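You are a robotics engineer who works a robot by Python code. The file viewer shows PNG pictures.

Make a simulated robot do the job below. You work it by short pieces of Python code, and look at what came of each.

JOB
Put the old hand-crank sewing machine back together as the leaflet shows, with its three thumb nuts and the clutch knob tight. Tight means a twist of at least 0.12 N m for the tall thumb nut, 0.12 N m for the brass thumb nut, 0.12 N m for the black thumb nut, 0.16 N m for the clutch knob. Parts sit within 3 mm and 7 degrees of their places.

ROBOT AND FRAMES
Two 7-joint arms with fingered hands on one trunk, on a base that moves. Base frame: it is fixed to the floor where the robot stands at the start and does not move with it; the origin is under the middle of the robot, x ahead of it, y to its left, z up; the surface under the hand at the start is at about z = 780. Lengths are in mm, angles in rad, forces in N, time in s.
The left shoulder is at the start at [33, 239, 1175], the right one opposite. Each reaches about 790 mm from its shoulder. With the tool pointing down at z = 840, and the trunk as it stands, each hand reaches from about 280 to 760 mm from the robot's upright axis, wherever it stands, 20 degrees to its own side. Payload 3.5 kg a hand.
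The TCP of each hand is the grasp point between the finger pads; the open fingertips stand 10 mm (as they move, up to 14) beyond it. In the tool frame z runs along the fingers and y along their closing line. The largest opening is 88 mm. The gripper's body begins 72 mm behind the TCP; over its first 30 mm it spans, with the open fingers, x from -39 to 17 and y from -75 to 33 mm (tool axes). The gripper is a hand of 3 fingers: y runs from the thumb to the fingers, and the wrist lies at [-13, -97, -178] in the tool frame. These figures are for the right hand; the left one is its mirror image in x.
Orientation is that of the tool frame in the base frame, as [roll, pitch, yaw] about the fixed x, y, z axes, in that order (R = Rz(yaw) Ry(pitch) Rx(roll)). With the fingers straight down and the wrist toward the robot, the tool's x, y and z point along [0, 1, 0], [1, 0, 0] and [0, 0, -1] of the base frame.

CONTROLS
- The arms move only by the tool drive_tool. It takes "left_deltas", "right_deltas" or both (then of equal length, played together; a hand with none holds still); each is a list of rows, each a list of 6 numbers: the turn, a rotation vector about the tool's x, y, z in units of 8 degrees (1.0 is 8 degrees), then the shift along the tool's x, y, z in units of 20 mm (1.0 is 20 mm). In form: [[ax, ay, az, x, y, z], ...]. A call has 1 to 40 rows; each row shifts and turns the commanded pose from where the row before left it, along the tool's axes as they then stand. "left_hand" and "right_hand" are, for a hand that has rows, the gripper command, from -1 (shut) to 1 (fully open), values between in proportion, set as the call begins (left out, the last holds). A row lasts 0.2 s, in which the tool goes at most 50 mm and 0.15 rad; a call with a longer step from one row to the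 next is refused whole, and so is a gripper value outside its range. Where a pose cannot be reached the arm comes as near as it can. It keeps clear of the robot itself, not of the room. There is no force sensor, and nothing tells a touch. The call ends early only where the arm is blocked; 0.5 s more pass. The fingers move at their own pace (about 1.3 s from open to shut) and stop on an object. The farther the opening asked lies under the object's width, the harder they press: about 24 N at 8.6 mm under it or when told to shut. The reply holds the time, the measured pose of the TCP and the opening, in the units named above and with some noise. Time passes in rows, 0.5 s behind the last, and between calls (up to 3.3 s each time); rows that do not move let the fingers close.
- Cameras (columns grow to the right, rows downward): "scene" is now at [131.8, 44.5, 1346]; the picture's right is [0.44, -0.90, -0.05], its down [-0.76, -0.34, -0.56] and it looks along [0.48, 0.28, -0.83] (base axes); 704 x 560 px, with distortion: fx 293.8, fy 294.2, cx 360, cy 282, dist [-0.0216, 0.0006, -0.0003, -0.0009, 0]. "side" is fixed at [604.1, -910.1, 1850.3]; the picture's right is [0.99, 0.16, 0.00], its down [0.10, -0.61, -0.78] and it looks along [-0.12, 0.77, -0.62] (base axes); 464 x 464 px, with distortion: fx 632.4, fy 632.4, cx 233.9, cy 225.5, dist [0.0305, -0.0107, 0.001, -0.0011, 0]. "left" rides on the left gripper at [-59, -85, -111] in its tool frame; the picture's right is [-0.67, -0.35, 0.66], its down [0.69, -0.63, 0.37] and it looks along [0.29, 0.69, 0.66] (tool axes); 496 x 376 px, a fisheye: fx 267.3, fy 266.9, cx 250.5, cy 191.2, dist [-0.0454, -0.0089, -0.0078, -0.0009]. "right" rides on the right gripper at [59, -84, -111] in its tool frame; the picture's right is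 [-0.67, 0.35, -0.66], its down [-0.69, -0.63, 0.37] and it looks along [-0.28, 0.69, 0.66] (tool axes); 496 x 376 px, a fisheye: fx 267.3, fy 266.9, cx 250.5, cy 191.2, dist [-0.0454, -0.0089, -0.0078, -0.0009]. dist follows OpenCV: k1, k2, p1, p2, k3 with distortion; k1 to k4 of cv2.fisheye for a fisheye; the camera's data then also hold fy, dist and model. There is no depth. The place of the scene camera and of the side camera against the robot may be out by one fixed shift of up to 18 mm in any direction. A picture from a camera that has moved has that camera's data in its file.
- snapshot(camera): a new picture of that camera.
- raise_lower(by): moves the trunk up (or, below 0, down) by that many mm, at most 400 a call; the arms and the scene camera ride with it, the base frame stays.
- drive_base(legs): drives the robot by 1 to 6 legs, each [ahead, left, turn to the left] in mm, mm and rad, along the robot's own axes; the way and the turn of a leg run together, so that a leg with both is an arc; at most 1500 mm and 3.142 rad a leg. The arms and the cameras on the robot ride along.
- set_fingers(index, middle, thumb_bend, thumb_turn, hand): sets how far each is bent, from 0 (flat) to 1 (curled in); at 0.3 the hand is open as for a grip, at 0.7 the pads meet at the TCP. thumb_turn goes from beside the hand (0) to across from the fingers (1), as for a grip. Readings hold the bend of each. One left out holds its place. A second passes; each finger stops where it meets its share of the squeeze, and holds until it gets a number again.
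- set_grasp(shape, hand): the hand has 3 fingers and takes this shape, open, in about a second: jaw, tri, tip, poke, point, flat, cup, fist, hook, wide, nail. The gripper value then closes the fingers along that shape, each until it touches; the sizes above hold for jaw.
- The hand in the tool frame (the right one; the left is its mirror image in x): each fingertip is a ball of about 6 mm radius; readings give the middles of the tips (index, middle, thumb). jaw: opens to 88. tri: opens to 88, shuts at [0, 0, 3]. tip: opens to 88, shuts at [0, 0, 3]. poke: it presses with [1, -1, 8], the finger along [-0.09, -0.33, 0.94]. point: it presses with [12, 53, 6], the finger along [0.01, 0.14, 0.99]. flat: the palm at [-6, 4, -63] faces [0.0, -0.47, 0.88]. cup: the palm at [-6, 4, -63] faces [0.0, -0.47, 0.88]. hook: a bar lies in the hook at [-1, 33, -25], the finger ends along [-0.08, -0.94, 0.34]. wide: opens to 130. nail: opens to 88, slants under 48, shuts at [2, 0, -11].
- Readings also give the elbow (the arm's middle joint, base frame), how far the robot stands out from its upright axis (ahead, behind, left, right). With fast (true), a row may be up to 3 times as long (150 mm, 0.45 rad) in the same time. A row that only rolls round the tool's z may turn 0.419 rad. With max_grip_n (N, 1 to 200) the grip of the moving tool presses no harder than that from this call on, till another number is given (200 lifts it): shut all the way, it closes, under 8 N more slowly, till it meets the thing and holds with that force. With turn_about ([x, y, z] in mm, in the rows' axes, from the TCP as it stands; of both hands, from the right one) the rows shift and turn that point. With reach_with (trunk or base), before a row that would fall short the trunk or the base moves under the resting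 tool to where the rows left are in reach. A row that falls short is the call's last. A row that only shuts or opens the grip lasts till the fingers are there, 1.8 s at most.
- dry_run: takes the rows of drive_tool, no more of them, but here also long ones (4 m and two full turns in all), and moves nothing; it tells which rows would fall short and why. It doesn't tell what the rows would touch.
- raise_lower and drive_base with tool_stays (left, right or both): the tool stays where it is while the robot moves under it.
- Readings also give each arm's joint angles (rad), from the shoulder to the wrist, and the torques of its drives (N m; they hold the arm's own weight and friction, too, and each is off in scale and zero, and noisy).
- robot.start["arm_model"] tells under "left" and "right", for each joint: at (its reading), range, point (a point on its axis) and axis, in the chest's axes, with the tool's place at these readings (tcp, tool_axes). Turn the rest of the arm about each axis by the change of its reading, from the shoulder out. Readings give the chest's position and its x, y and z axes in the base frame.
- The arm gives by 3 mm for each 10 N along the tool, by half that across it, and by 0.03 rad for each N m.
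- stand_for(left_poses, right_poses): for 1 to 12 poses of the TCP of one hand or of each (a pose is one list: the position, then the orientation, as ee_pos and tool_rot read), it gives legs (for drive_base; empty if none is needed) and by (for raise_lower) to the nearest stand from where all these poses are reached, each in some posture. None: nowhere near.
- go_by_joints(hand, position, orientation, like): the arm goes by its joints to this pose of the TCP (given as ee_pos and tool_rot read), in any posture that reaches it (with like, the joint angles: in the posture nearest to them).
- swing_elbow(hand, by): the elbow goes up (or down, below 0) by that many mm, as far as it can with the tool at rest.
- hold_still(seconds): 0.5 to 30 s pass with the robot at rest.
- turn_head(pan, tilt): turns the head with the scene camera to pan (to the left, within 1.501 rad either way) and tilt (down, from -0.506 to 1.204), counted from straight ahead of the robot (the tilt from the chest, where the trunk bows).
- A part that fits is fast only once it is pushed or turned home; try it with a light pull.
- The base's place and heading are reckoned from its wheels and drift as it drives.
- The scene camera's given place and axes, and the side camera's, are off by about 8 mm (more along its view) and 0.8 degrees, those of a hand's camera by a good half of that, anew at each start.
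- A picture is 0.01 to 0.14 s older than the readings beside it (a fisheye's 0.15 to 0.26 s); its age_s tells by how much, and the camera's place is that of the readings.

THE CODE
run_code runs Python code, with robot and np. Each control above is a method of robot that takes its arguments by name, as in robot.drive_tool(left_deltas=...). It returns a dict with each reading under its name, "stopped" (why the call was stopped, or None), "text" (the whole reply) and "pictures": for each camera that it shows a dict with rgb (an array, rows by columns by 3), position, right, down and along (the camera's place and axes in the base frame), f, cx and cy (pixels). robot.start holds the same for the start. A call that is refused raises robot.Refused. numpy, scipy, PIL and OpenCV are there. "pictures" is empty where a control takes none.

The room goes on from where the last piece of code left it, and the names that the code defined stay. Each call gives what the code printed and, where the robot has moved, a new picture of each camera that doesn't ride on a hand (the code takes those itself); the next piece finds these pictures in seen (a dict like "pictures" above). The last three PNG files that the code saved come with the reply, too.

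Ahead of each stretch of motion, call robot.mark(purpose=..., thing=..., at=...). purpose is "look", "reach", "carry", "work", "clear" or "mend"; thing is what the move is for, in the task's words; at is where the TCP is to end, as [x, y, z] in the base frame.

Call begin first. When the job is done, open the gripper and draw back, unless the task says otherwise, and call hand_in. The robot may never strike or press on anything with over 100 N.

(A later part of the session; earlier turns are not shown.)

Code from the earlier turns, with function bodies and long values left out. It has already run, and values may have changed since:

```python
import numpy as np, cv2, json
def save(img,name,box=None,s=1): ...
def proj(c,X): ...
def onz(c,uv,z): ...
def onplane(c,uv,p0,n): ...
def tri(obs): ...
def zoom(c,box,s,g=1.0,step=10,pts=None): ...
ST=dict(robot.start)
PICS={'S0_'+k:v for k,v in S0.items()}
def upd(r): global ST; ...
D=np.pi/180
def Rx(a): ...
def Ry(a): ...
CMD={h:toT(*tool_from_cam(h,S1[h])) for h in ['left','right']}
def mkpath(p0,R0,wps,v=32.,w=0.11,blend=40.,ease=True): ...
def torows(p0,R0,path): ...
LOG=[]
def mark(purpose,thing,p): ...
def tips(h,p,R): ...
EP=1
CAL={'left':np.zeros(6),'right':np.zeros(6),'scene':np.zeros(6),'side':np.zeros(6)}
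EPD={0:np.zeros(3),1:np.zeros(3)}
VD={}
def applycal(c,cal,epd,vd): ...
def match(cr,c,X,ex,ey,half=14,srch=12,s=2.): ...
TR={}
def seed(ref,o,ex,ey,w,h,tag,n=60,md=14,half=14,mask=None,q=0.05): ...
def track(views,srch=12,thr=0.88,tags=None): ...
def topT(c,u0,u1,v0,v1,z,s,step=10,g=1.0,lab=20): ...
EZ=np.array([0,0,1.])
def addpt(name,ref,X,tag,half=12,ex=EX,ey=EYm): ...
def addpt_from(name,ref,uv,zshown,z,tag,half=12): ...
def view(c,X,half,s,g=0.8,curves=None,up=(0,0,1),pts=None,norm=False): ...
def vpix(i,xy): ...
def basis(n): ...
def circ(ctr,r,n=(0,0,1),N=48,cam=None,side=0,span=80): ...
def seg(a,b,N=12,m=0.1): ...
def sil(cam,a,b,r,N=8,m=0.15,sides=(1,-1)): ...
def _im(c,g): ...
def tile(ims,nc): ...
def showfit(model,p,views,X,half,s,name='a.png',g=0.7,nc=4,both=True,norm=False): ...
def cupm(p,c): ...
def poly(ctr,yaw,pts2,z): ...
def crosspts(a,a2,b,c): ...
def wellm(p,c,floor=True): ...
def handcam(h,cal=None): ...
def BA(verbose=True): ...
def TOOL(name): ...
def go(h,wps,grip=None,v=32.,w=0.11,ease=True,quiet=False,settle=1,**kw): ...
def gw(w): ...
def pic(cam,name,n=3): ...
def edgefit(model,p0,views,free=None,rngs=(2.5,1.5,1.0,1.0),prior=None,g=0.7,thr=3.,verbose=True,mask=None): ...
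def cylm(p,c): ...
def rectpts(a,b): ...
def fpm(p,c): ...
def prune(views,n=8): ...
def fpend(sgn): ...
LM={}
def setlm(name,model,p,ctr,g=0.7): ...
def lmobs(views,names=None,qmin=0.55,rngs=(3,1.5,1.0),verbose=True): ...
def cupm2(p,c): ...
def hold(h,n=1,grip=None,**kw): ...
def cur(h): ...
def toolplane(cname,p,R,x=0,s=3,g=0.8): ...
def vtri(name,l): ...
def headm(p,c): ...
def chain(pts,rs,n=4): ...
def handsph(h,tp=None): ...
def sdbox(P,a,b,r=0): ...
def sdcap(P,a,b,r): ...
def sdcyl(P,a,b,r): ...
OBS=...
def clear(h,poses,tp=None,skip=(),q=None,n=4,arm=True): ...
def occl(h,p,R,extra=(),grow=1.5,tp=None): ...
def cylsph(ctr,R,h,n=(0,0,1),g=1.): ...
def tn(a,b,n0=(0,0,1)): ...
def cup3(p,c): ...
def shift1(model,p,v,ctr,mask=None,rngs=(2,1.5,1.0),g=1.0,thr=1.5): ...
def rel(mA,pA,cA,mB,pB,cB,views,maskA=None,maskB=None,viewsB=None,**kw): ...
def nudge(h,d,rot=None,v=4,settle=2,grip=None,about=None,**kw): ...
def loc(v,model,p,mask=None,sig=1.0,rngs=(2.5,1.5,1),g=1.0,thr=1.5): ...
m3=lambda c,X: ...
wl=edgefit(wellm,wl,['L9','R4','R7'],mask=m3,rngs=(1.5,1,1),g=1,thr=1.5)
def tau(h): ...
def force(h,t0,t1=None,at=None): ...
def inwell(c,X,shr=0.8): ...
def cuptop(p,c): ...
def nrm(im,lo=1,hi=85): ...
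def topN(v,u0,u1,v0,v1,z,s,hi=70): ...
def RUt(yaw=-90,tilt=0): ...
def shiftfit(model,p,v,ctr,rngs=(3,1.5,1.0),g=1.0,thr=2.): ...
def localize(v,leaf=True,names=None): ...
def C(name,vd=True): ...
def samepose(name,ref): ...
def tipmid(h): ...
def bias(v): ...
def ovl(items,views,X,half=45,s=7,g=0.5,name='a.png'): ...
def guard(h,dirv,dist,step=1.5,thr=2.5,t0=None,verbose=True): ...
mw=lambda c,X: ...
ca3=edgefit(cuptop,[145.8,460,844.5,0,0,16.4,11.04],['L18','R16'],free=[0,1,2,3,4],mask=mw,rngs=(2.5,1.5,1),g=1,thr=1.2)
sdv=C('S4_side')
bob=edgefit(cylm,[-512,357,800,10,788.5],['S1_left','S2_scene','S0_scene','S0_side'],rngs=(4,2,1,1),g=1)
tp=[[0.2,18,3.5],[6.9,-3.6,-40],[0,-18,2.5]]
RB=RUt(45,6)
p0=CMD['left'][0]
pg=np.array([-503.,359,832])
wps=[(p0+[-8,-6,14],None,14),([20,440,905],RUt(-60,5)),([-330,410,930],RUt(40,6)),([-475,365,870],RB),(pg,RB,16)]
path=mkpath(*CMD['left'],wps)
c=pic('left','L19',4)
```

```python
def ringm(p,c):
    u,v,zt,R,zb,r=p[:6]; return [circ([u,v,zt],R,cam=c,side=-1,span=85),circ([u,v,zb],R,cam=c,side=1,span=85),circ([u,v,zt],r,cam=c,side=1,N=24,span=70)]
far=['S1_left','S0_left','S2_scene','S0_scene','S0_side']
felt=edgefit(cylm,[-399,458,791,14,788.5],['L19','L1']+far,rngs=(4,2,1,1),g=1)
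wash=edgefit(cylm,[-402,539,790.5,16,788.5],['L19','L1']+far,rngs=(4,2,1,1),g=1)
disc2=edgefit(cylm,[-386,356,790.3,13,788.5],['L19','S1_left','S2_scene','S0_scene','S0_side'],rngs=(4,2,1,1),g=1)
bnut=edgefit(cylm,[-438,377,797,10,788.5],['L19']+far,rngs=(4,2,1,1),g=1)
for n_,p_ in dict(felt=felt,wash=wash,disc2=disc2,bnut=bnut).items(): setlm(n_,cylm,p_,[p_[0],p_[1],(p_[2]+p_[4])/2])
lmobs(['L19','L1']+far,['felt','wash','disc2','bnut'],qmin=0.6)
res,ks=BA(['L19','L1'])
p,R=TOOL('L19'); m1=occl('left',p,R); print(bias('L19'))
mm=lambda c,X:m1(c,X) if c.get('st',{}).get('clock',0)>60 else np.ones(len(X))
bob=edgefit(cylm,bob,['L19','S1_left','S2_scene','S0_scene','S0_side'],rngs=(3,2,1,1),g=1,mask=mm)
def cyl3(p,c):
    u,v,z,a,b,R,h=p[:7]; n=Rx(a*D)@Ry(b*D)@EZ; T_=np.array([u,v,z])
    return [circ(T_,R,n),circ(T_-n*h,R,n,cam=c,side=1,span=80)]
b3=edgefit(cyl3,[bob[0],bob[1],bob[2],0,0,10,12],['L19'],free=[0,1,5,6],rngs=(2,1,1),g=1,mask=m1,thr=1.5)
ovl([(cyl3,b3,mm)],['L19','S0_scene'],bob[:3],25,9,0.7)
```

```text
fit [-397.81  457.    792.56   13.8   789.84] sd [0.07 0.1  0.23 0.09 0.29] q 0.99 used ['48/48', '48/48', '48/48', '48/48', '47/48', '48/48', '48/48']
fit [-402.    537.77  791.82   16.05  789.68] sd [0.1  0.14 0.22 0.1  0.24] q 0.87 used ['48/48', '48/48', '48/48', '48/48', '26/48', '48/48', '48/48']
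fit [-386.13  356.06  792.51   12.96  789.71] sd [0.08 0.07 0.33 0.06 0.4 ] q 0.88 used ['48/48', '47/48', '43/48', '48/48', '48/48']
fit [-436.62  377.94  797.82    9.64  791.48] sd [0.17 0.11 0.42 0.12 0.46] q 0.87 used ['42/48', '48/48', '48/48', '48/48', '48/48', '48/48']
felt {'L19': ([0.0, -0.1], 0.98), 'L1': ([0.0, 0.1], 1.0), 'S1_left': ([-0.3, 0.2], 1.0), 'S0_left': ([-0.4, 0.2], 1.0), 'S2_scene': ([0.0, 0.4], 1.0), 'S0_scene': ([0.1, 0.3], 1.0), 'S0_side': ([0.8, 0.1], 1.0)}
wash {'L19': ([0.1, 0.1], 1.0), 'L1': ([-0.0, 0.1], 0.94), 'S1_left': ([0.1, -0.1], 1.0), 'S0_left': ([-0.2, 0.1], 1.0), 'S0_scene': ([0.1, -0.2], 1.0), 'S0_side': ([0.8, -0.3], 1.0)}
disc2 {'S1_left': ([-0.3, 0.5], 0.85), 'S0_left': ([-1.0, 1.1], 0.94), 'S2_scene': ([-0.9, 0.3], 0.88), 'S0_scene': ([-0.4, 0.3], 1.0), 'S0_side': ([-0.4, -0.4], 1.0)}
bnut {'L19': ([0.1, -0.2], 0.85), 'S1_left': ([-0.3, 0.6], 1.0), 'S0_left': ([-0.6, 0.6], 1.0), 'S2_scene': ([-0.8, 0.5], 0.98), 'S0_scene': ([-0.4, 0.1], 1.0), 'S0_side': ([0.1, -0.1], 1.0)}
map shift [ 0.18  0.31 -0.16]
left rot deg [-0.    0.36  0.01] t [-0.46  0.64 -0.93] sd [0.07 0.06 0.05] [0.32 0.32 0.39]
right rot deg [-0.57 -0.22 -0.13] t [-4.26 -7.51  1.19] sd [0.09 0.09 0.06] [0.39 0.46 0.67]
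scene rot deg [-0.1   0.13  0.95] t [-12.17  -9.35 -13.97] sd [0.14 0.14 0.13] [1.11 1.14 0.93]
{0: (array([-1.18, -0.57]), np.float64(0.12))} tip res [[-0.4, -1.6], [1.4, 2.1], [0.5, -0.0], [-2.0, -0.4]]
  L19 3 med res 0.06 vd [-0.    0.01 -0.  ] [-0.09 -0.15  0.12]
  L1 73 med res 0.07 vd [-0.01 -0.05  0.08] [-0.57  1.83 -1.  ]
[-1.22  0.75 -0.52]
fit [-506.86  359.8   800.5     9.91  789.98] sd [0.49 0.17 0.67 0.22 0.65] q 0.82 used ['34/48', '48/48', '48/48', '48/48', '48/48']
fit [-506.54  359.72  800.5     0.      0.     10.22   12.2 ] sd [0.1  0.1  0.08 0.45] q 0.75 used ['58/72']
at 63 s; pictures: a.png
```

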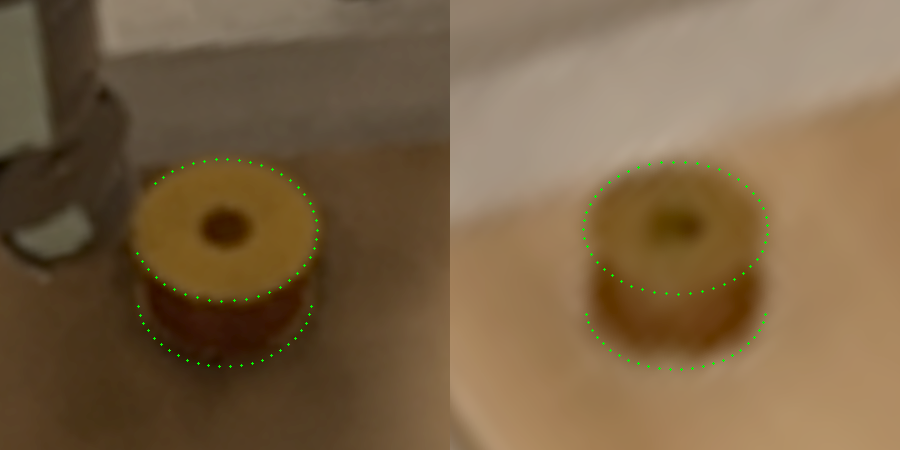

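```python
R=CMD['left'][1]; mid=np.array([0,-0.5,3.0])
pg=np.array([-505.9,359.7,798.6])-R@mid-bias('L19'); print(pg,ST['left_fingertips'])
r=go('left',[(pg+[0,0,12],R,14),(pg,R,8)],settle=0)
r=hold('left',1,grip=-1,max_grip_n=6); print(ST['left_fingertips'])
RW=RUt(-72,6)
ph=np.array([145.6,459.9,858.])-RW@mid-np.array([-0.7,-1,-1.2])
wps=[(pg+[3,0,20],R,10),([-470,370,890],R),([-330,410,930],RUt(35,6)),([20,440,900],RUt(-60,6)),(ph+[-30,-6,24],RW,24),(ph+[0,0,8],RW,12),(ph,RW,6)]
clear('left',mkpath(*CMD['left'],wps),skip=['tray','table','bed'])
mark('carry','bobbin',ph-[0,0,8])
r=go('left',wps,settle=2)
c=pic('left','L20',3); cr=pic('right','R17',3); samepose('R17','R4')
p,R=TOOL('L20'); m1=occl('left',p,R); m2=occl('left',p,R,[cylsph([145.5,460,855],10.3,12)])
loc('L20',wellm,wl,m2); p,R=TOOL('L20'); print(bias('L20'))
bo=edgefit(cyl3,[145.5,460,861,0,0,10.2,12],['L20','R17'],mask=m1,free=[0,1,2,3,4],rngs=(2.5,1.5,1),g=1,thr=1.5); print('in tool',R.T@(bo[:3]-p),'offset',ca3[:3]-bo[:3])
ovl([(cyl3,bo,m1),(wellm,wl,m2),(cuptop,ca3,lambda c,X:m2(c,X)*inwell(c,X))],['R17','L20'],[144,460,850],36,9)
```

```text
[-504.82  359.52  802.1 ] [[0.2, 21.6, 3.2], [6.9, -3.3, -40.2], [-0.7, -23.1, 3.3]]
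left t 63.9 pos [-505.18  358.87  802.6 ] err [-0.36 -0.66  0.5 ] rot err deg [-0.28  0.15 -0.35] w 31.8 q [0.763, 1.765, -1.569, 1.798, 0.656, -0.744, 2.101] elb [-439.  126. 1216.] chest z 1174.1
left t 65.4 pos [-505.12  358.74  802.5 ] err [-0.31 -0.78  0.4 ] rot err deg [-0.28  0.15 -0.35] w 18.8 q [0.761, 1.765, -1.567, 1.798, 0.656, -0.744, 2.101] elb [-439.  126. 1216.] chest z 1174.1
[[-1.6, 13.9, 3.4], [7.0, -3.0, -43.4], [0.4, -13.5, 1.5]]
clear: [('head', (11.3, 'palm', 33)), ('wood', (19.6, 'index', 34)), ('wallL', (20.9, 'middle', 0)), ('nbar', (25.1, 'palm', 34))] | IK fail [] q end [ 1.38  0.61 -1.5   1.77  1.21 -0.83  0.58] mg 0.09
left t 74.1 pos [146.08 460.08 861.5 ] err [-0.8  -0.67 -0.68] rot err deg [ 0.02  0.16 -0.11] w 0.0 q [1.36, 0.618, -1.461, 1.794, 1.211, -0.873, 0.583] elb [-219.  369. 1112.] chest z 1173.2
loc L20 [ 0.27 -0.8  -2.2 ] q 0.47
[-0.69 -1.23 -1.71]
fit [144.76 458.84 862.31   3.11  -3.29  10.2   12.  ] sd [0.3  0.37 0.48 1.52 2.09] q 0.15 used ['21/72', '11/72']
in tool [-0.03 -1.57 -1.85] offset [  0.78   0.94 -18.45]
at 74 s; pictures: scene, side, a.png
```

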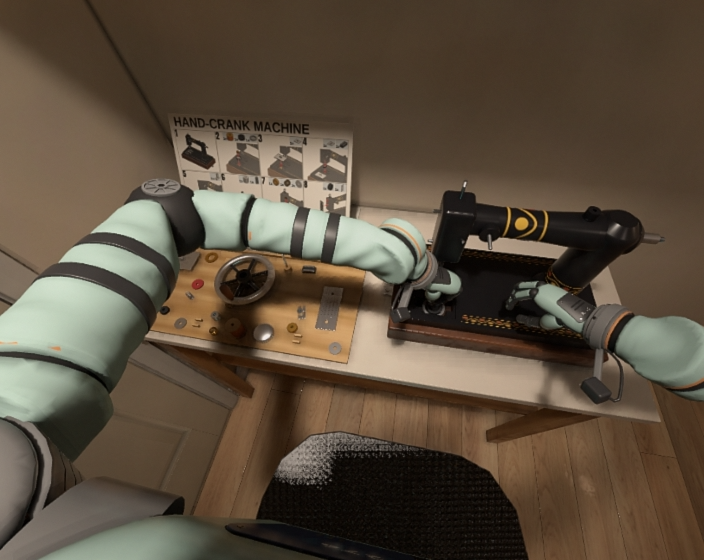

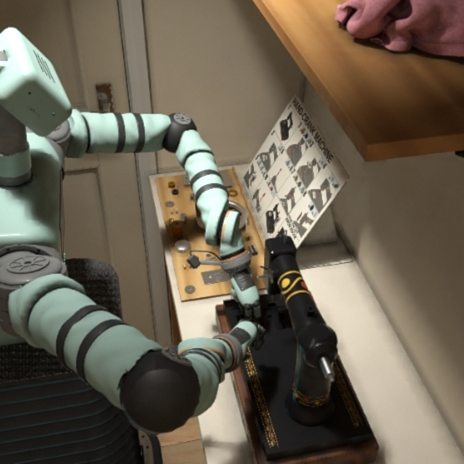

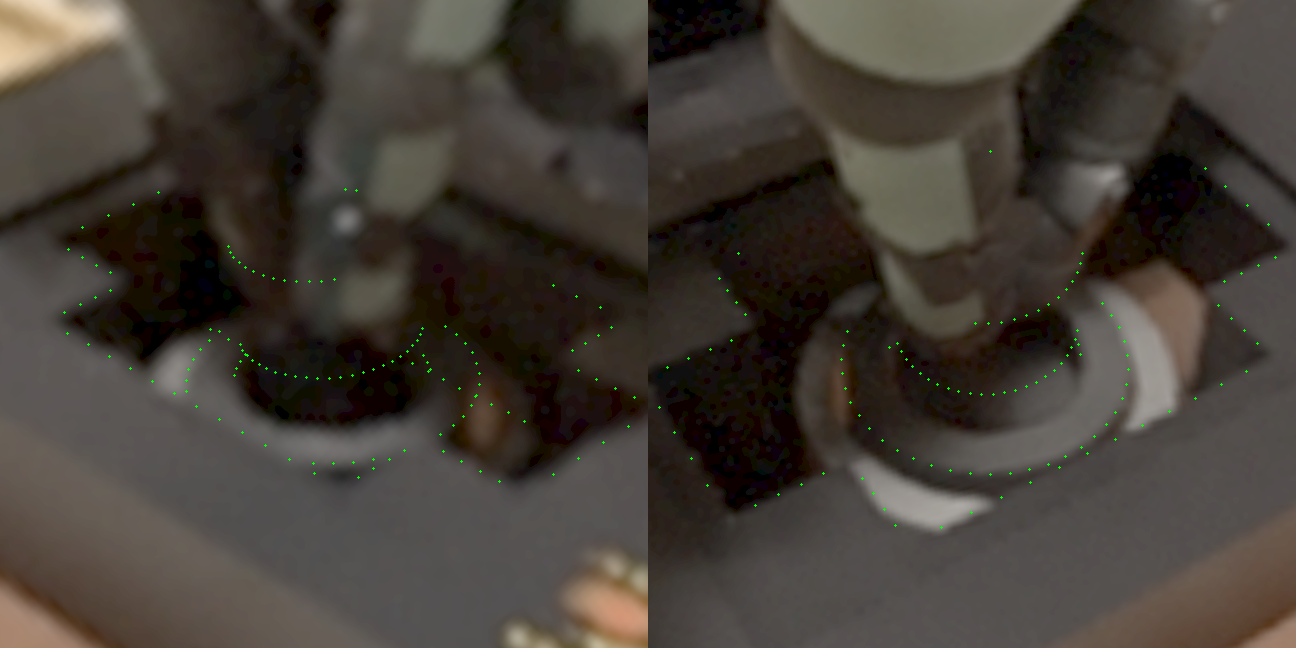

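```python
c=pic('side','S5_side',3); c['ep']=0; samepose('S5_side','S0_side'); pic('scene','S5_scene',3)
save(np.hstack([zoom(PICS['S4_side'],(145,165,225,245),7,0.8,0),zoom(PICS['S5_side'],(145,165,225,245),7,0.8,0)]),'a.png')
save(np.hstack([zoom(PICS['R16'],(60,0,150,50),7,0.8,0),zoom(PICS['R17'],(60,0,150,50),7,0.8,0)]),'b.png')
for l in LOG[-4:]: print(l[2]['clock'],l[2]['left_width'],l[2]['left_fingertips'],l[2]['left_bend'])
```

```text
62.6 31.8 [[0.2, 21.6, 3.2], [6.9, -3.3, -40.2], [-0.7, -23.1, 3.3]] [0.55, 0.93, 0.56, 1.0]
63.9 31.8 [[0.2, 21.6, 3.2], [6.9, -3.3, -40.2], [-0.7, -23.1, 3.3]] [0.55, 0.93, 0.56, 1.0]
65.4 18.8 [[-1.6, 13.9, 3.4], [7.0, -3.0, -43.4], [0.4, -13.5, 1.5]] [0.63, 0.96, 0.63, 1.0]
74.1 0.0 [[-1.6, 3.0, 3.2], [6.6, -3.0, -43.1], [1.0, -6.3, 3.3]] [0.69, 0.95, 0.7, 1.0]
at 74 s; pictures: a.png, b.png
```

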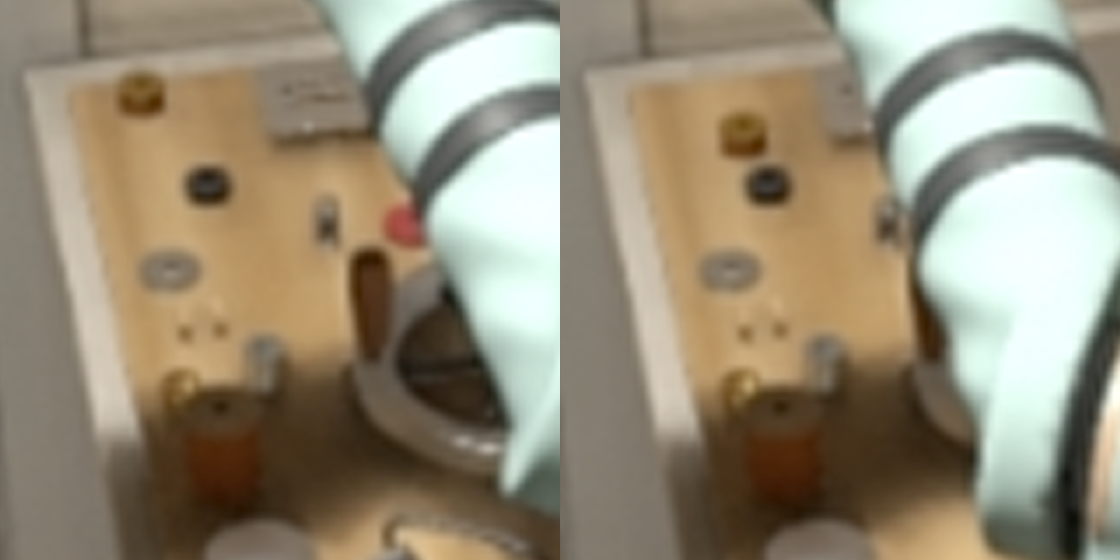

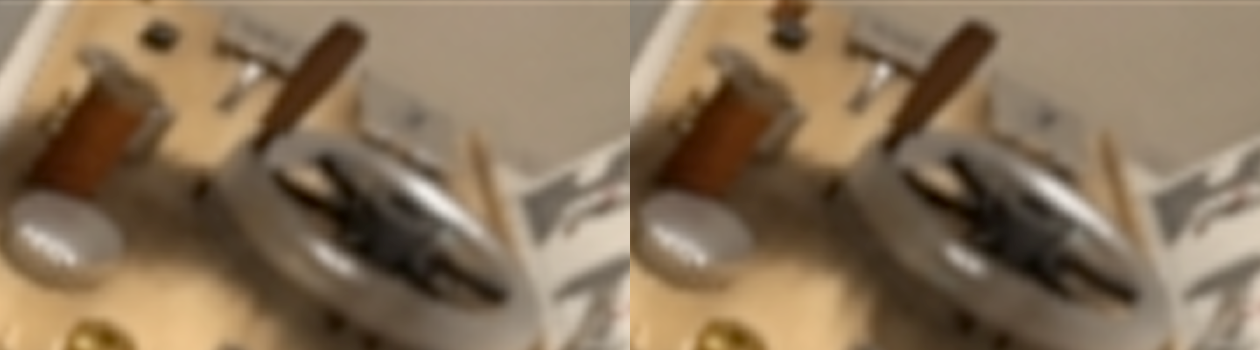

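```python
X=onz(C('S5_side'),(145+183/7,165+127/7),801.5)[0]; print(X)
bob=edgefit(cylm,[X[0],X[1],801.5,10,789.5],['S5_side'],free=[0,1],rngs=(2,1,1),g=1)
RB=RUt(35,6); p0=CMD['left'][0]
pv=np.array([-420.,385,890])
wps=[(p0+[-8,-6,20],None,14),([20,440,905],RUt(-60,6)),([-300,410,930],RUt(25,6)),(pv,RB)]
clear('left',mkpath(*CMD['left'],wps),skip=['tray','table','bed'])
mark('mend','bobbin',[bob[0],bob[1],802])
r=go('left',wps,grip=gw(60),settle=0)
r=upd(robot.set_grasp(shape='tri',hand='left')); print(ST['left_fingertips'],ST['left_bend'])
pg=np.array([bob[0],bob[1],828.])
r=go('left',[(pg+[8,0,14],RB,20),(pg,RB,10)],grip=gw(32),settle=2); print(ST['left_fingertips'],ST['left_bend'])
c=pic('left','L21',3)
lmobs(['L21'],['felt','wash','disc2','bnut'],qmin=0.6); res,ks=BA(['L21']); print(bias('L21'))
p,R=TOOL('L21'); m1=occl('left',p,R)
b3=edgefit(cyl3,[bob[0],bob[1],801.5,0,0,10.2,12],['L21'],free=[0,1],rngs=(5,3,2,1,1),g=1,mask=m1,thr=1.5)
ovl([(cyl3,b3,m1)],['L21'],b3[:3],25,9,0.7)
save(zoom(c,(0,0,496,376),2.4,0.7,0,pts=proj(C('L21'),tips('left',p,R))),'b.png')
```

```text
[-470.04  372.64  801.5 ]
fit [-472.5   372.41  801.5    10.    789.5 ] sd [1.19 0.72] q 0.71 used ['48/48']
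clear: [('head', (12.2, 'palm', 0)), ('wood', (23.2, 'index', 0)), ('nbar', (26.3, 'palm', 0)), ('pinlo', (38.2, 'palm', 0))] | IK fail [] q end [ 0.87  1.92 -1.42  2.13  0.89 -0.94  1.91] mg 0.08
left t 80.3 pos [-420.08  383.72  889.4 ] err [-0.08 -1.28 -0.6 ] rot err deg [-0.35  0.05 -0.35] w 60.7 q [0.841, 1.923, -1.386, 2.136, 0.895, -0.953, 1.908] elb [-429.  104. 1259.] chest z 1173.9
[[-6.6, 46.2, 2.9], [8.0, 45.8, 4.2], [0.2, -49.6, 1.0]] [0.32, 0.33, 0.35, 0.99]
left t 83.1 pos [-472.38  370.62  827.8 ] err [ 0.11 -1.79 -0.2 ] rot err deg [-0.35  0.05 -0.35] w 33.3 q [0.712, 1.827, -1.452, 1.913, 0.641, -0.719, 1.96] elb [-435.  115. 1230.] chest z 1173.9
[[-6.5, 21.8, 2.4], [7.1, 21.8, 3.2], [0.2, -21.5, 2.1]] [0.55, 0.55, 0.55, 1.0]
felt {'L21': ([-0.2, -0.2], 0.98)}
wash {'L21': ([-0.2, 0.2], 1.0)}
disc2 {'L21': ([-0.1, -0.8], 0.92)}
bnut {'L21': ([0.5, -0.3], 1.0)}
map shift [ 0.03  0.15 -0.03]
left rot deg [0.03 0.36 0.02] t [-0.46  0.77 -0.9 ] sd [0.07 0.06 0.05] [0.32 0.3  0.37]
right rot deg [-0.58 -0.2  -0.12] t [-4.33 -7.57  1.12] sd [0.09 0.09 0.06] [0.39 0.46 0.66]
scene rot deg [-0.09  0.15  0.96] t [-12.37  -9.23 -13.96] sd [0.14 0.14 0.13] [1.1  1.12 0.92]
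{0: (array([-1.25, -0.57]), np.float64(0.11))} tip res [[-0.4, -1.6], [1.3, 2.2], [0.4, -0.0], [-2.0, -0.4]]
  L21 4 med res 0.08 vd [ 0.   -0.01 -0.01] [ 0.13 -0.39  0.22]
[-1.33 -0.24 -0.53]
fit [-471.85  372.93  801.5     0.      0.     10.2    12.  ] sd [0.09 0.08] q 0.72 used ['62/72']
at 83 s; pictures: scene, side, a.png, b.png
```

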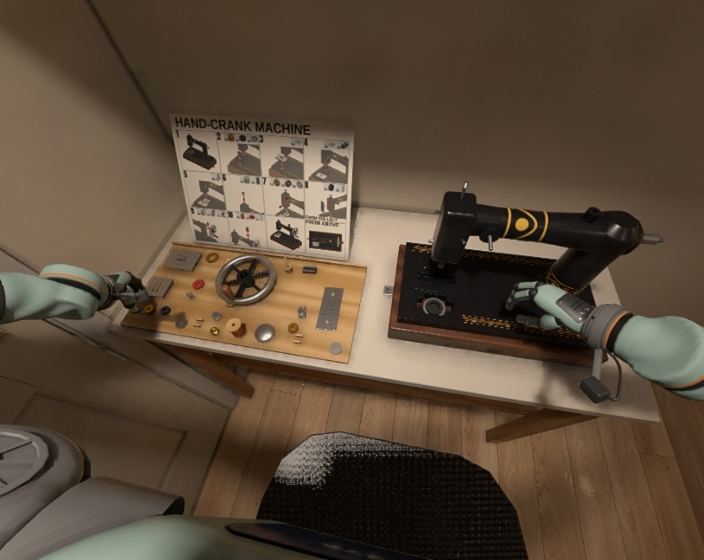

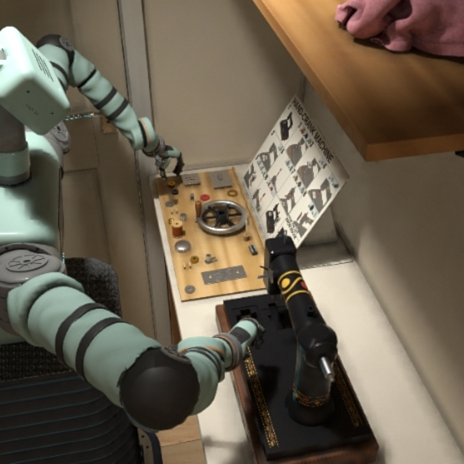

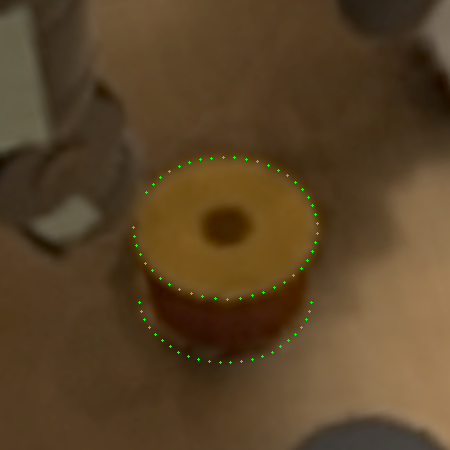

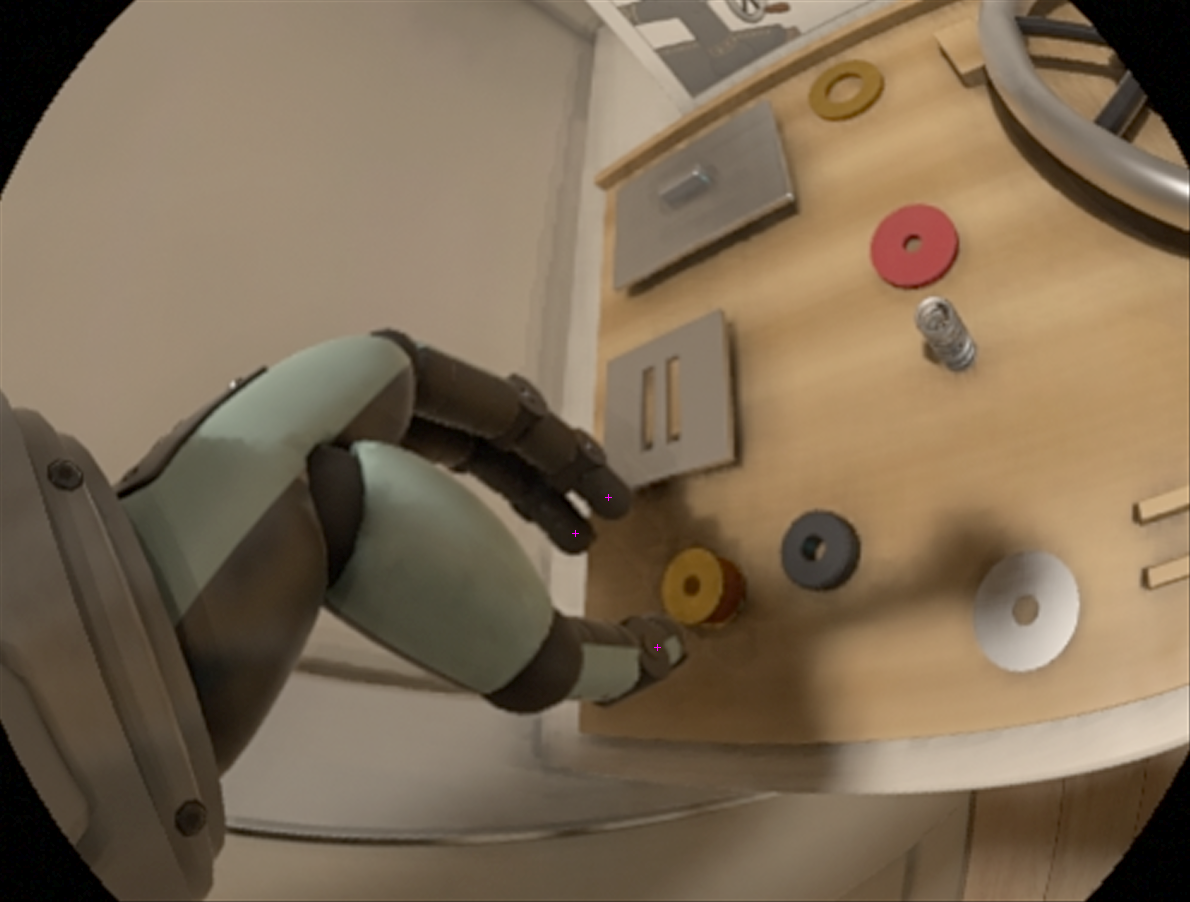

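```python
R=CMD['left'][1]; mid=np.array([0.2,0.7,2.7])
pg=np.array([b3[0],b3[1],797.6])-R@mid-bias('L21'); print(pg)
r=go('left',[(pg+[0,0,12],R,14),(pg,R,8)],settle=0)
r=hold('left',1,grip=-1,max_grip_n=8); print(ST['left_fingertips'])
r=go('left',[(pg+[3,0,24],R,8)],settle=0); print(ST['left_fingertips'])
c=pic('left','L22',2); p,R=TOOL('L22')
save(view('L22',p,30,10,0.7,pts=tips('left',p,R)),'a.png')
```

```text
[-469.72  372.87  800.8 ]
left t 84.5 pos [-468.7   371.91  799.4 ] err [ 1.02 -0.96 -1.4 ] rot err deg [-0.35  0.05 -0.35] w 33.9 q [0.766, 1.754, -1.557, 1.869, 0.546, -0.728, 2.059] elb [-435.  131. 1213.] chest z 1172.8
left t 86.0 pos [-468.73  371.82  799.5 ] err [ 0.99 -1.06 -1.3 ] rot err deg [-0.35  0.05 -0.35] w 13.1 q [0.766, 1.754, -1.555, 1.869, 0.548, -0.728, 2.058] elb [-435.  131. 1213.] chest z 1172.8
[[-7.4, 10.2, 2.9], [7.3, 12.5, 4.3], [-0.9, -13.9, 1.6]]
left t 87.5 pos [-468.86  374.32  825.5 ] err [-2.14  1.45  0.7 ] rot err deg [-0.35  0.05 -0.35] w 14.3 q [0.799, 1.819, -1.539, 1.922, 0.632, -0.737, 1.984] elb [-434.  121. 1228.] chest z 1172.8
[[-8.8, 9.4, 3.0], [6.9, 13.8, 2.8], [-0.9, -13.9, 1.6]]
at 88 s; pictures: scene, side, a.png
```

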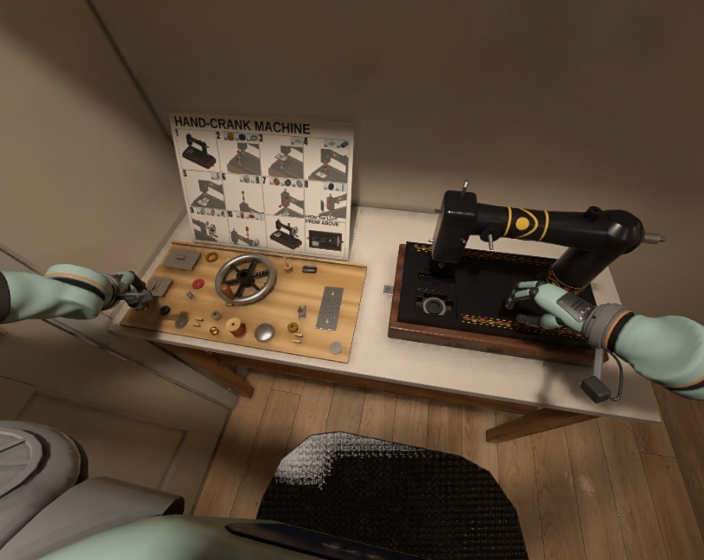

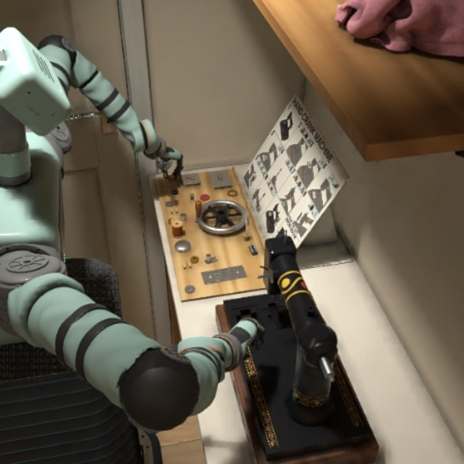

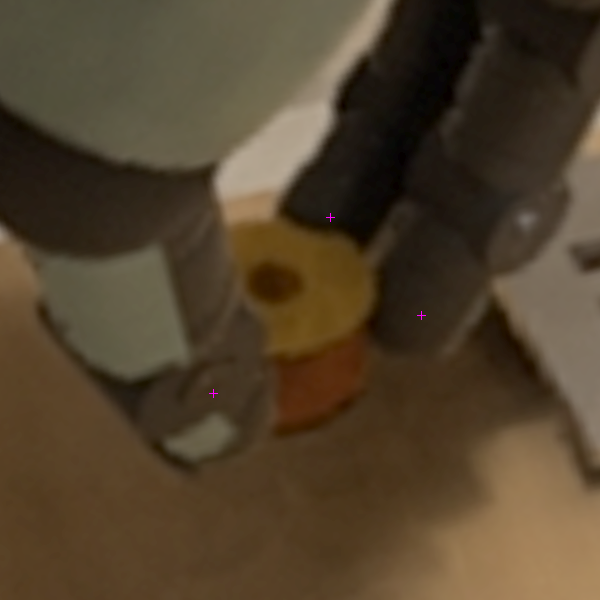

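```python
R=CMD['left'][1]; RW=RUt(-72,6)
ph=np.array([145.6,459.9,857.])-RW@mid-np.array([-0.7,-1.1,-1.5])
wps=[([-440,380,890],R),([-330,410,925],RUt(25,6)),([20,440,900],RUt(-60,6)),(ph+[-30,-6,24],RW,24),(ph+[0,0,8],RW,12),(ph,RW,6)]
clear('left',mkpath(*CMD['left'],wps),skip=['tray','table','bed'])
mark('carry','bobbin',ph-[0,0,8])
r=go('left',wps,settle=2,w=0.13); print(ST['left_fingertips'])
c=pic('left','L23',3); cr=pic('right','R18',3); samepose('R18','R4')
p,R=TOOL('L23'); m1=occl('left',p,R); m2=occl('left',p,R,[cylsph([145.5,460,855],10.3,12)])
loc('L23',wellm,wl,m2); p,R=TOOL('L23'); print(bias('L23'))
bo=edgefit(cyl3,[145.5,460,861,0,0,10.2,12],['L23','R18'],mask=m1,free=[0,1,2,3,4],rngs=(3.5,2.5,1.5,1),g=1,thr=1.5); print('in tool',R.T@(bo[:3]-p),'offset',ca3[:3]-bo[:3])
ovl([(cyl3,bo,m1),(wellm,wl,m2),(cuptop,ca3,lambda c,X:m2(c,X)*inwell(c,X))],['R18','L23'],[144,460,850],36,9)
```

```text
clear: [('head', (11.8, 'palm', 28)), ('wood', (18.3, 'index', 29)), ('nbar', (25.3, 'palm', 29)), ('pinlo', (37.6, 'palm', 27))] | IK fail [] q end [ 1.38  0.62 -1.49  1.78  1.21 -0.83  0.58] mg 0.11
left t 94.3 pos [145.09 459.17 862.9 ] err [-0.69 -1.16  1.74] rot err deg [ 0.08 -0.01  0.04] w 13.8 q [1.375, 0.627, -1.485, 1.803, 1.197, -0.853, 0.604] elb [-221.  366. 1115.] chest z 1172.6
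[[-6.9, 8.9, 3.3], [8.0, 13.9, 2.9], [-0.2, -13.5, 1.4]]
loc L23 [ 1.01  1.37 -2.13] q 0.45
[-0.17 -0.77 -2.1 ]
fit [148.7  458.55 864.55   4.14  -1.32  10.2   12.  ] sd [0.35 0.38 0.32 1.17 1.9 ] q 0.26 used ['10/72', '35/72']
in tool [-1.33  2.62 -5.65] offset [ -3.16   1.22 -20.69]
at 94 s; pictures: scene, side, a.png
```

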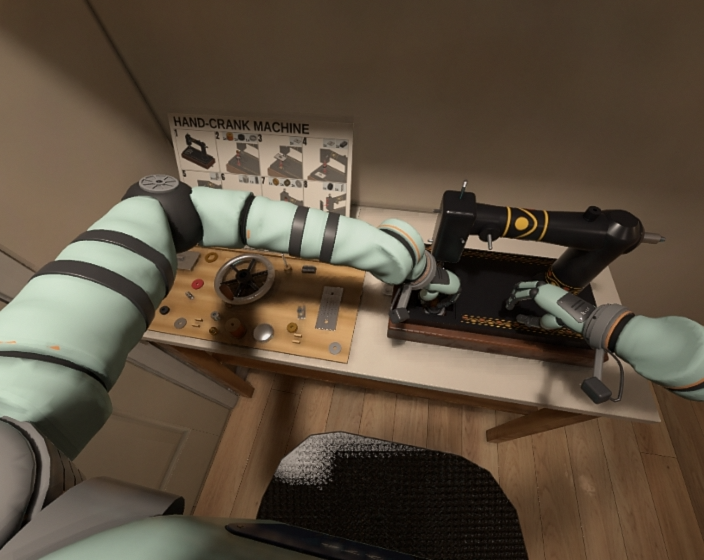

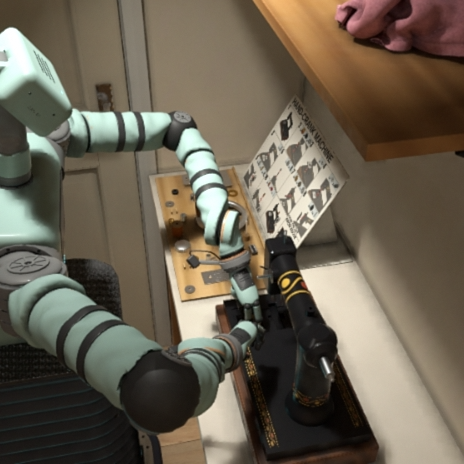

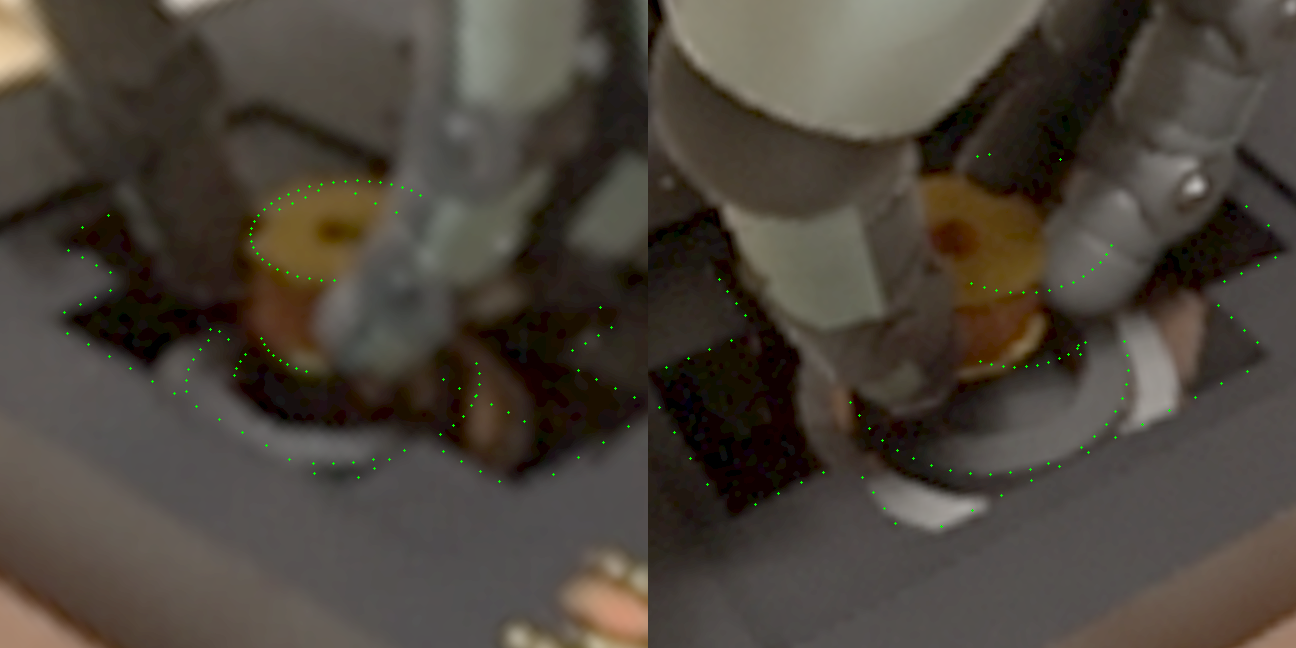

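```python
def C(name,vd=True):
    c=PICS[name]; d=VD.get(name,np.zeros(6))
    if 'same' in c: d=d+VD.get(c['same'],np.zeros(6))
    return applycal(c,CAL[c['cam']],EPD[c.get('ep',EP)],d if vd else np.zeros(6))
for k,c in PICS.items():
    if 'same' in c: VD[k]=np.zeros(6)
uvR=vpix(-2,(335,230)); uvL=vpix(-1,(305,238))
loc('R18',wellm,wl,m2); loc('L23',wellm,wl,m2)
X,rs=tri([(C('R18'),uvR),(C('L23'),uvL)]); print(X,rs)
def bobm(p,c): return cyl3(p,c)+[circ(p[:3],2.6,Rx(p[3]*D)@Ry(p[4]*D)@EZ,N=16)]
def colmask(test,rad=1.5):
    def m(c,X):
        P=proj(c,X); out=np.zeros(len(P))
        for dx,dy in[(rad,0),(-rad,0),(0,rad),(0,-rad)]:
            col=c['rgb'][np.clip(np.round(P[:,1]+dy).astype(int),0,c['rgb'].shape[0]-1),np.clip(np.round(P[:,0]+dx).astype(int),0,c['rgb'].shape[1]-1)].astype(float); out=np.maximum(out,test(col))
        return out
    return m
p,R=TOOL('L23'); m1=occl('left',p,R,grow=-2)
mb=lambda c,X:m1(c,X)*colmask(lambda k:k[:,0]>1.9*k[:,2]+3)(c,X)
bo=edgefit(bobm,np.r_[X,0,0,10.2,12],['L23','R18'],mask=mb,free=[0,1,2,3,4],rngs=(2,1.5,1),g=1,thr=1.5); print('in tool',R.T@(bo[:3]-p),'offset',ca3[:3]-bo[:3])
ovl([(bobm,bo,mb),(wellm,wl,m2),(cuptop,ca3,lambda c,X:m2(c,X)*inwell(c,X))],['R18','L23'],[144,460,850],36,9)
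```

```text
loc R18 [ 0.09  0.24 -0.41] q 0.41
loc L23 [ 0.12  0.19 -0.29] q 0.47
[143.46 462.82 860.55] [array([ 0.3, -0.1]), array([ 0.5, -0. ])]
fit [143.94 463.79 859.96   2.55   2.79  10.2   12.  ] sd [0.14 0.16 0.13 0.83 1.13] q 0.44 used ['46/88', '56/88']
in tool [ 4.51 -0.45 -0.72] offset [  1.6   -4.02 -16.1 ]
at 94 s; pictures: a.png
```

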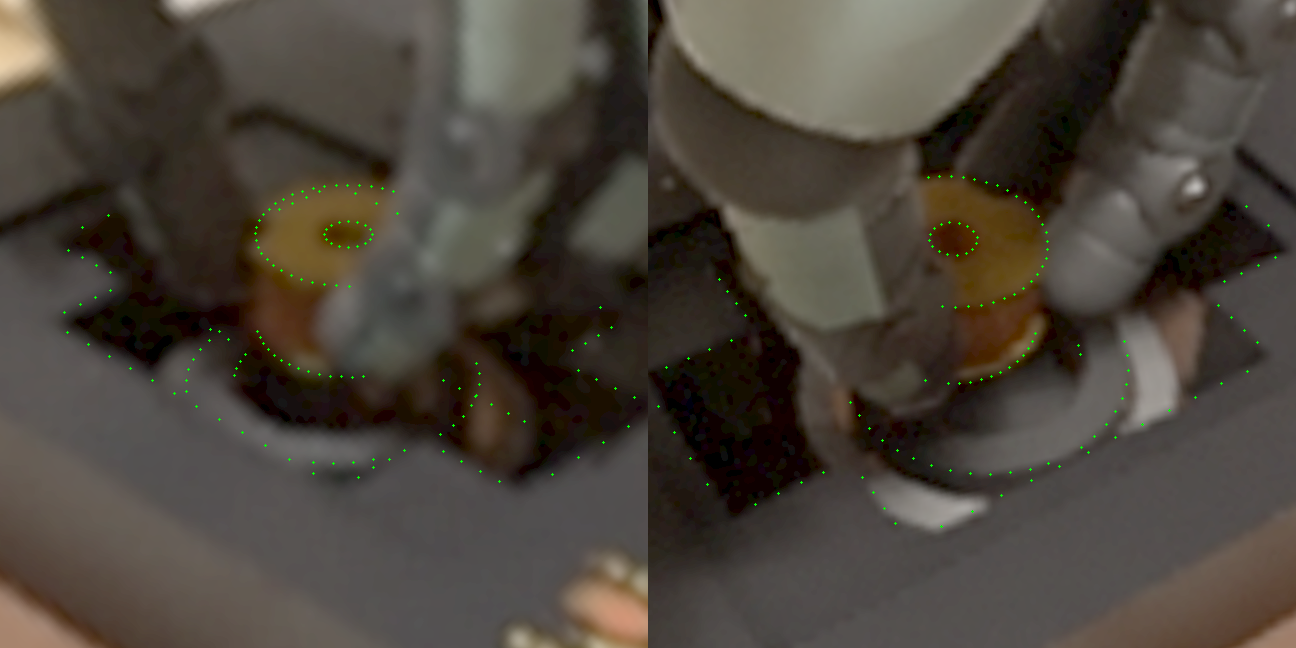

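```python
r=nudge('left',[2.1,-3.4,-3.0],v=4)
c=pic('left','L24',3); cr=pic('right','R19',3); samepose('R19','R4')
p,R=TOOL('L24'); m1=occl('left',p,R,grow=-2); m2=occl('left',p,R,[cylsph([145.5,460,851],10.3,12)])
loc('R19',wellm,wl,m2); loc('L24',wellm,wl,m2); loc('L24',wellm,wl,m2); p,R=TOOL('L24')
bo=edgefit(bobm,[145.5,459.8,857.3,0,0,10.2,12],['L24','R19'],mask=mb,free=[0,1,2,3,4],rngs=(2,1.5,1),g=1,thr=1.5); print('in tool',R.T@(bo[:3]-p),'offset',ca3[:3]-bo[:3])
ovl([(bobm,bo,mb),(cuptop,ca3,lambda c,X:m2(c,X)*inwell(c,X))],['R19','L24'],[144,460,850],27,12)
```

```text
left t 95.2 pos [147.34 454.06 858.  ] err [-0.54 -2.87 -0.16] rot err deg [-0.03 -0.04  0.04] w 13.8 q [1.368, 0.616, -1.485, 1.805, 1.182, -0.86, 0.62] elb [-216.  371. 1116.] chest z 1172.6
loc R19 [ 0.02  0.1  -0.44] q 0.45
loc L24 [ 0.23 -0.15 -1.16] q 0.44
loc L24 [ 0.06  0.07 -0.1 ] q 0.45
fit [145.23 459.84 857.6    2.38   3.98  10.2   12.  ] sd [0.16 0.16 0.16 0.83 1.27] q 0.40 used ['47/88', '58/88']
in tool [ 4.51 -0.21 -0.49] offset [  0.3   -0.06 -13.74]
at 95 s; pictures: scene, side, a.png
```

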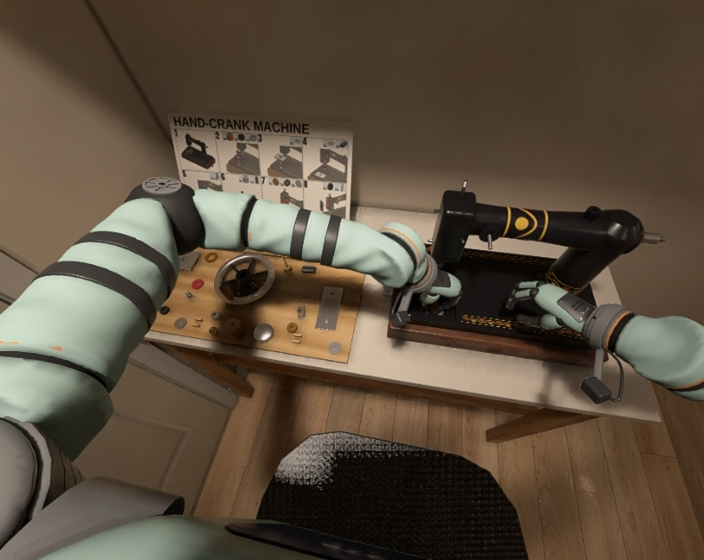

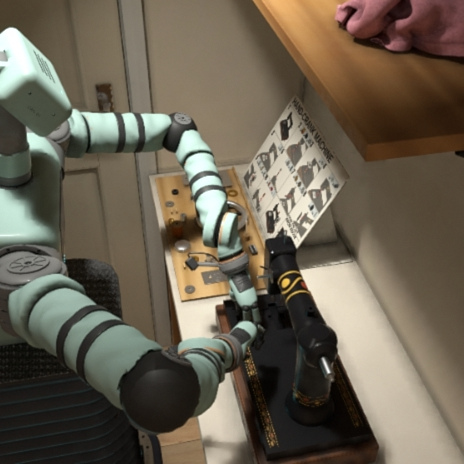

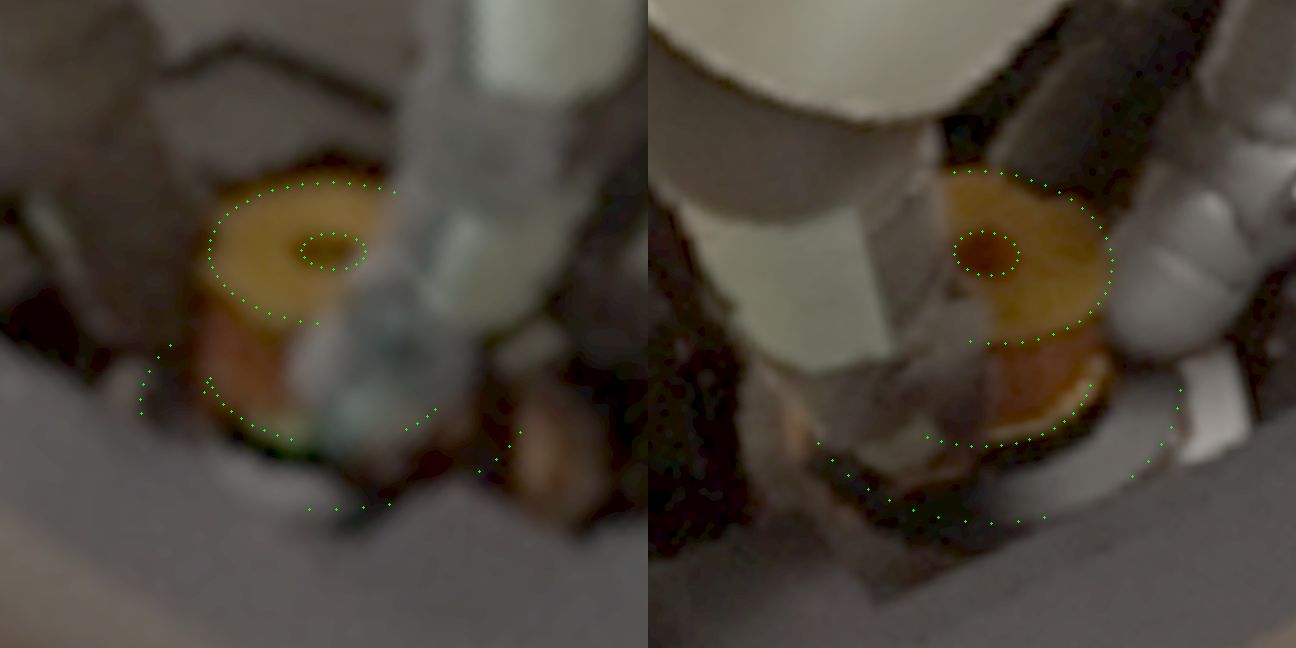

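```python
r=nudge('left',[0.6,0,-1.2],v=2,settle=0); t0=tau('left')
hit=guard('left',[0,0,-1],6,2,2.0,t0)
c=pic('left','L25',3); cr=pic('right','R20',3); samepose('R20','R4')
p,R=TOOL('L25'); m1=occl('left',p,R,grow=-2); m2=occl('left',p,R,[cylsph([145.5,460,847],10.3,12)])
loc('R20',wellm,wl,m2); loc('L25',wellm,wl,m2); p,R=TOOL('L25')
def bobt(p,c): return bobm(p,c)[::2]
bo2=edgefit(bobt,np.r_[p+R@np.array([4.5,-0.3,-0.5]),0,0,10.2,12],['L25','R20'],mask=mb,free=[0,1,2,3,4],rngs=(2,1.5,1),g=1,thr=1.5); print('in tool',R.T@(bo2[:3]-p),'offset',ca3[:3]-bo2[:3])
ovl([(bobt,bo2,mb)],['R20','L25'],[144,460,850],27,12)
```

```text
left t 95.7 pos [147.74 455.4  857.1 ] err [-0.74 -1.52  0.14] rot err deg [-0.03 -0.04  0.04] w 13.8 q [1.367, 0.613, -1.485, 1.799, 1.178, -0.859, 0.62] elb [-217.  368. 1116.] chest z 1172.6
  s 2.0 cmd [148.48 456.93 854.96] err [-1.02 -0.34 -0.51] F [ 0.22  0.18 -0.53]
  s 4.0 cmd [148.48 456.93 852.96] err [-0.49 -0.11  1.01] F [1.63 0.32 1.68]
  s 6.0 cmd [148.48 456.93 850.96] err [ 0.06 -0.69  2.5 ] F [1.03 0.98 6.62]
loc R20 [ 0.02 -0.07 -0.39] q 0.39
loc L25 [-0.26  0.96 -1.08] q 0.36
fit [146.11 460.69 853.71   1.44   0.95  10.2   12.  ] sd [0.15 0.19 0.15 0.95 1.21] q 0.43 used ['33/64', '42/64']
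in tool [ 4.56 -0.96 -0.99] offset [-0.58 -0.92 -9.85]
at 97 s; pictures: scene, side, a.png
```

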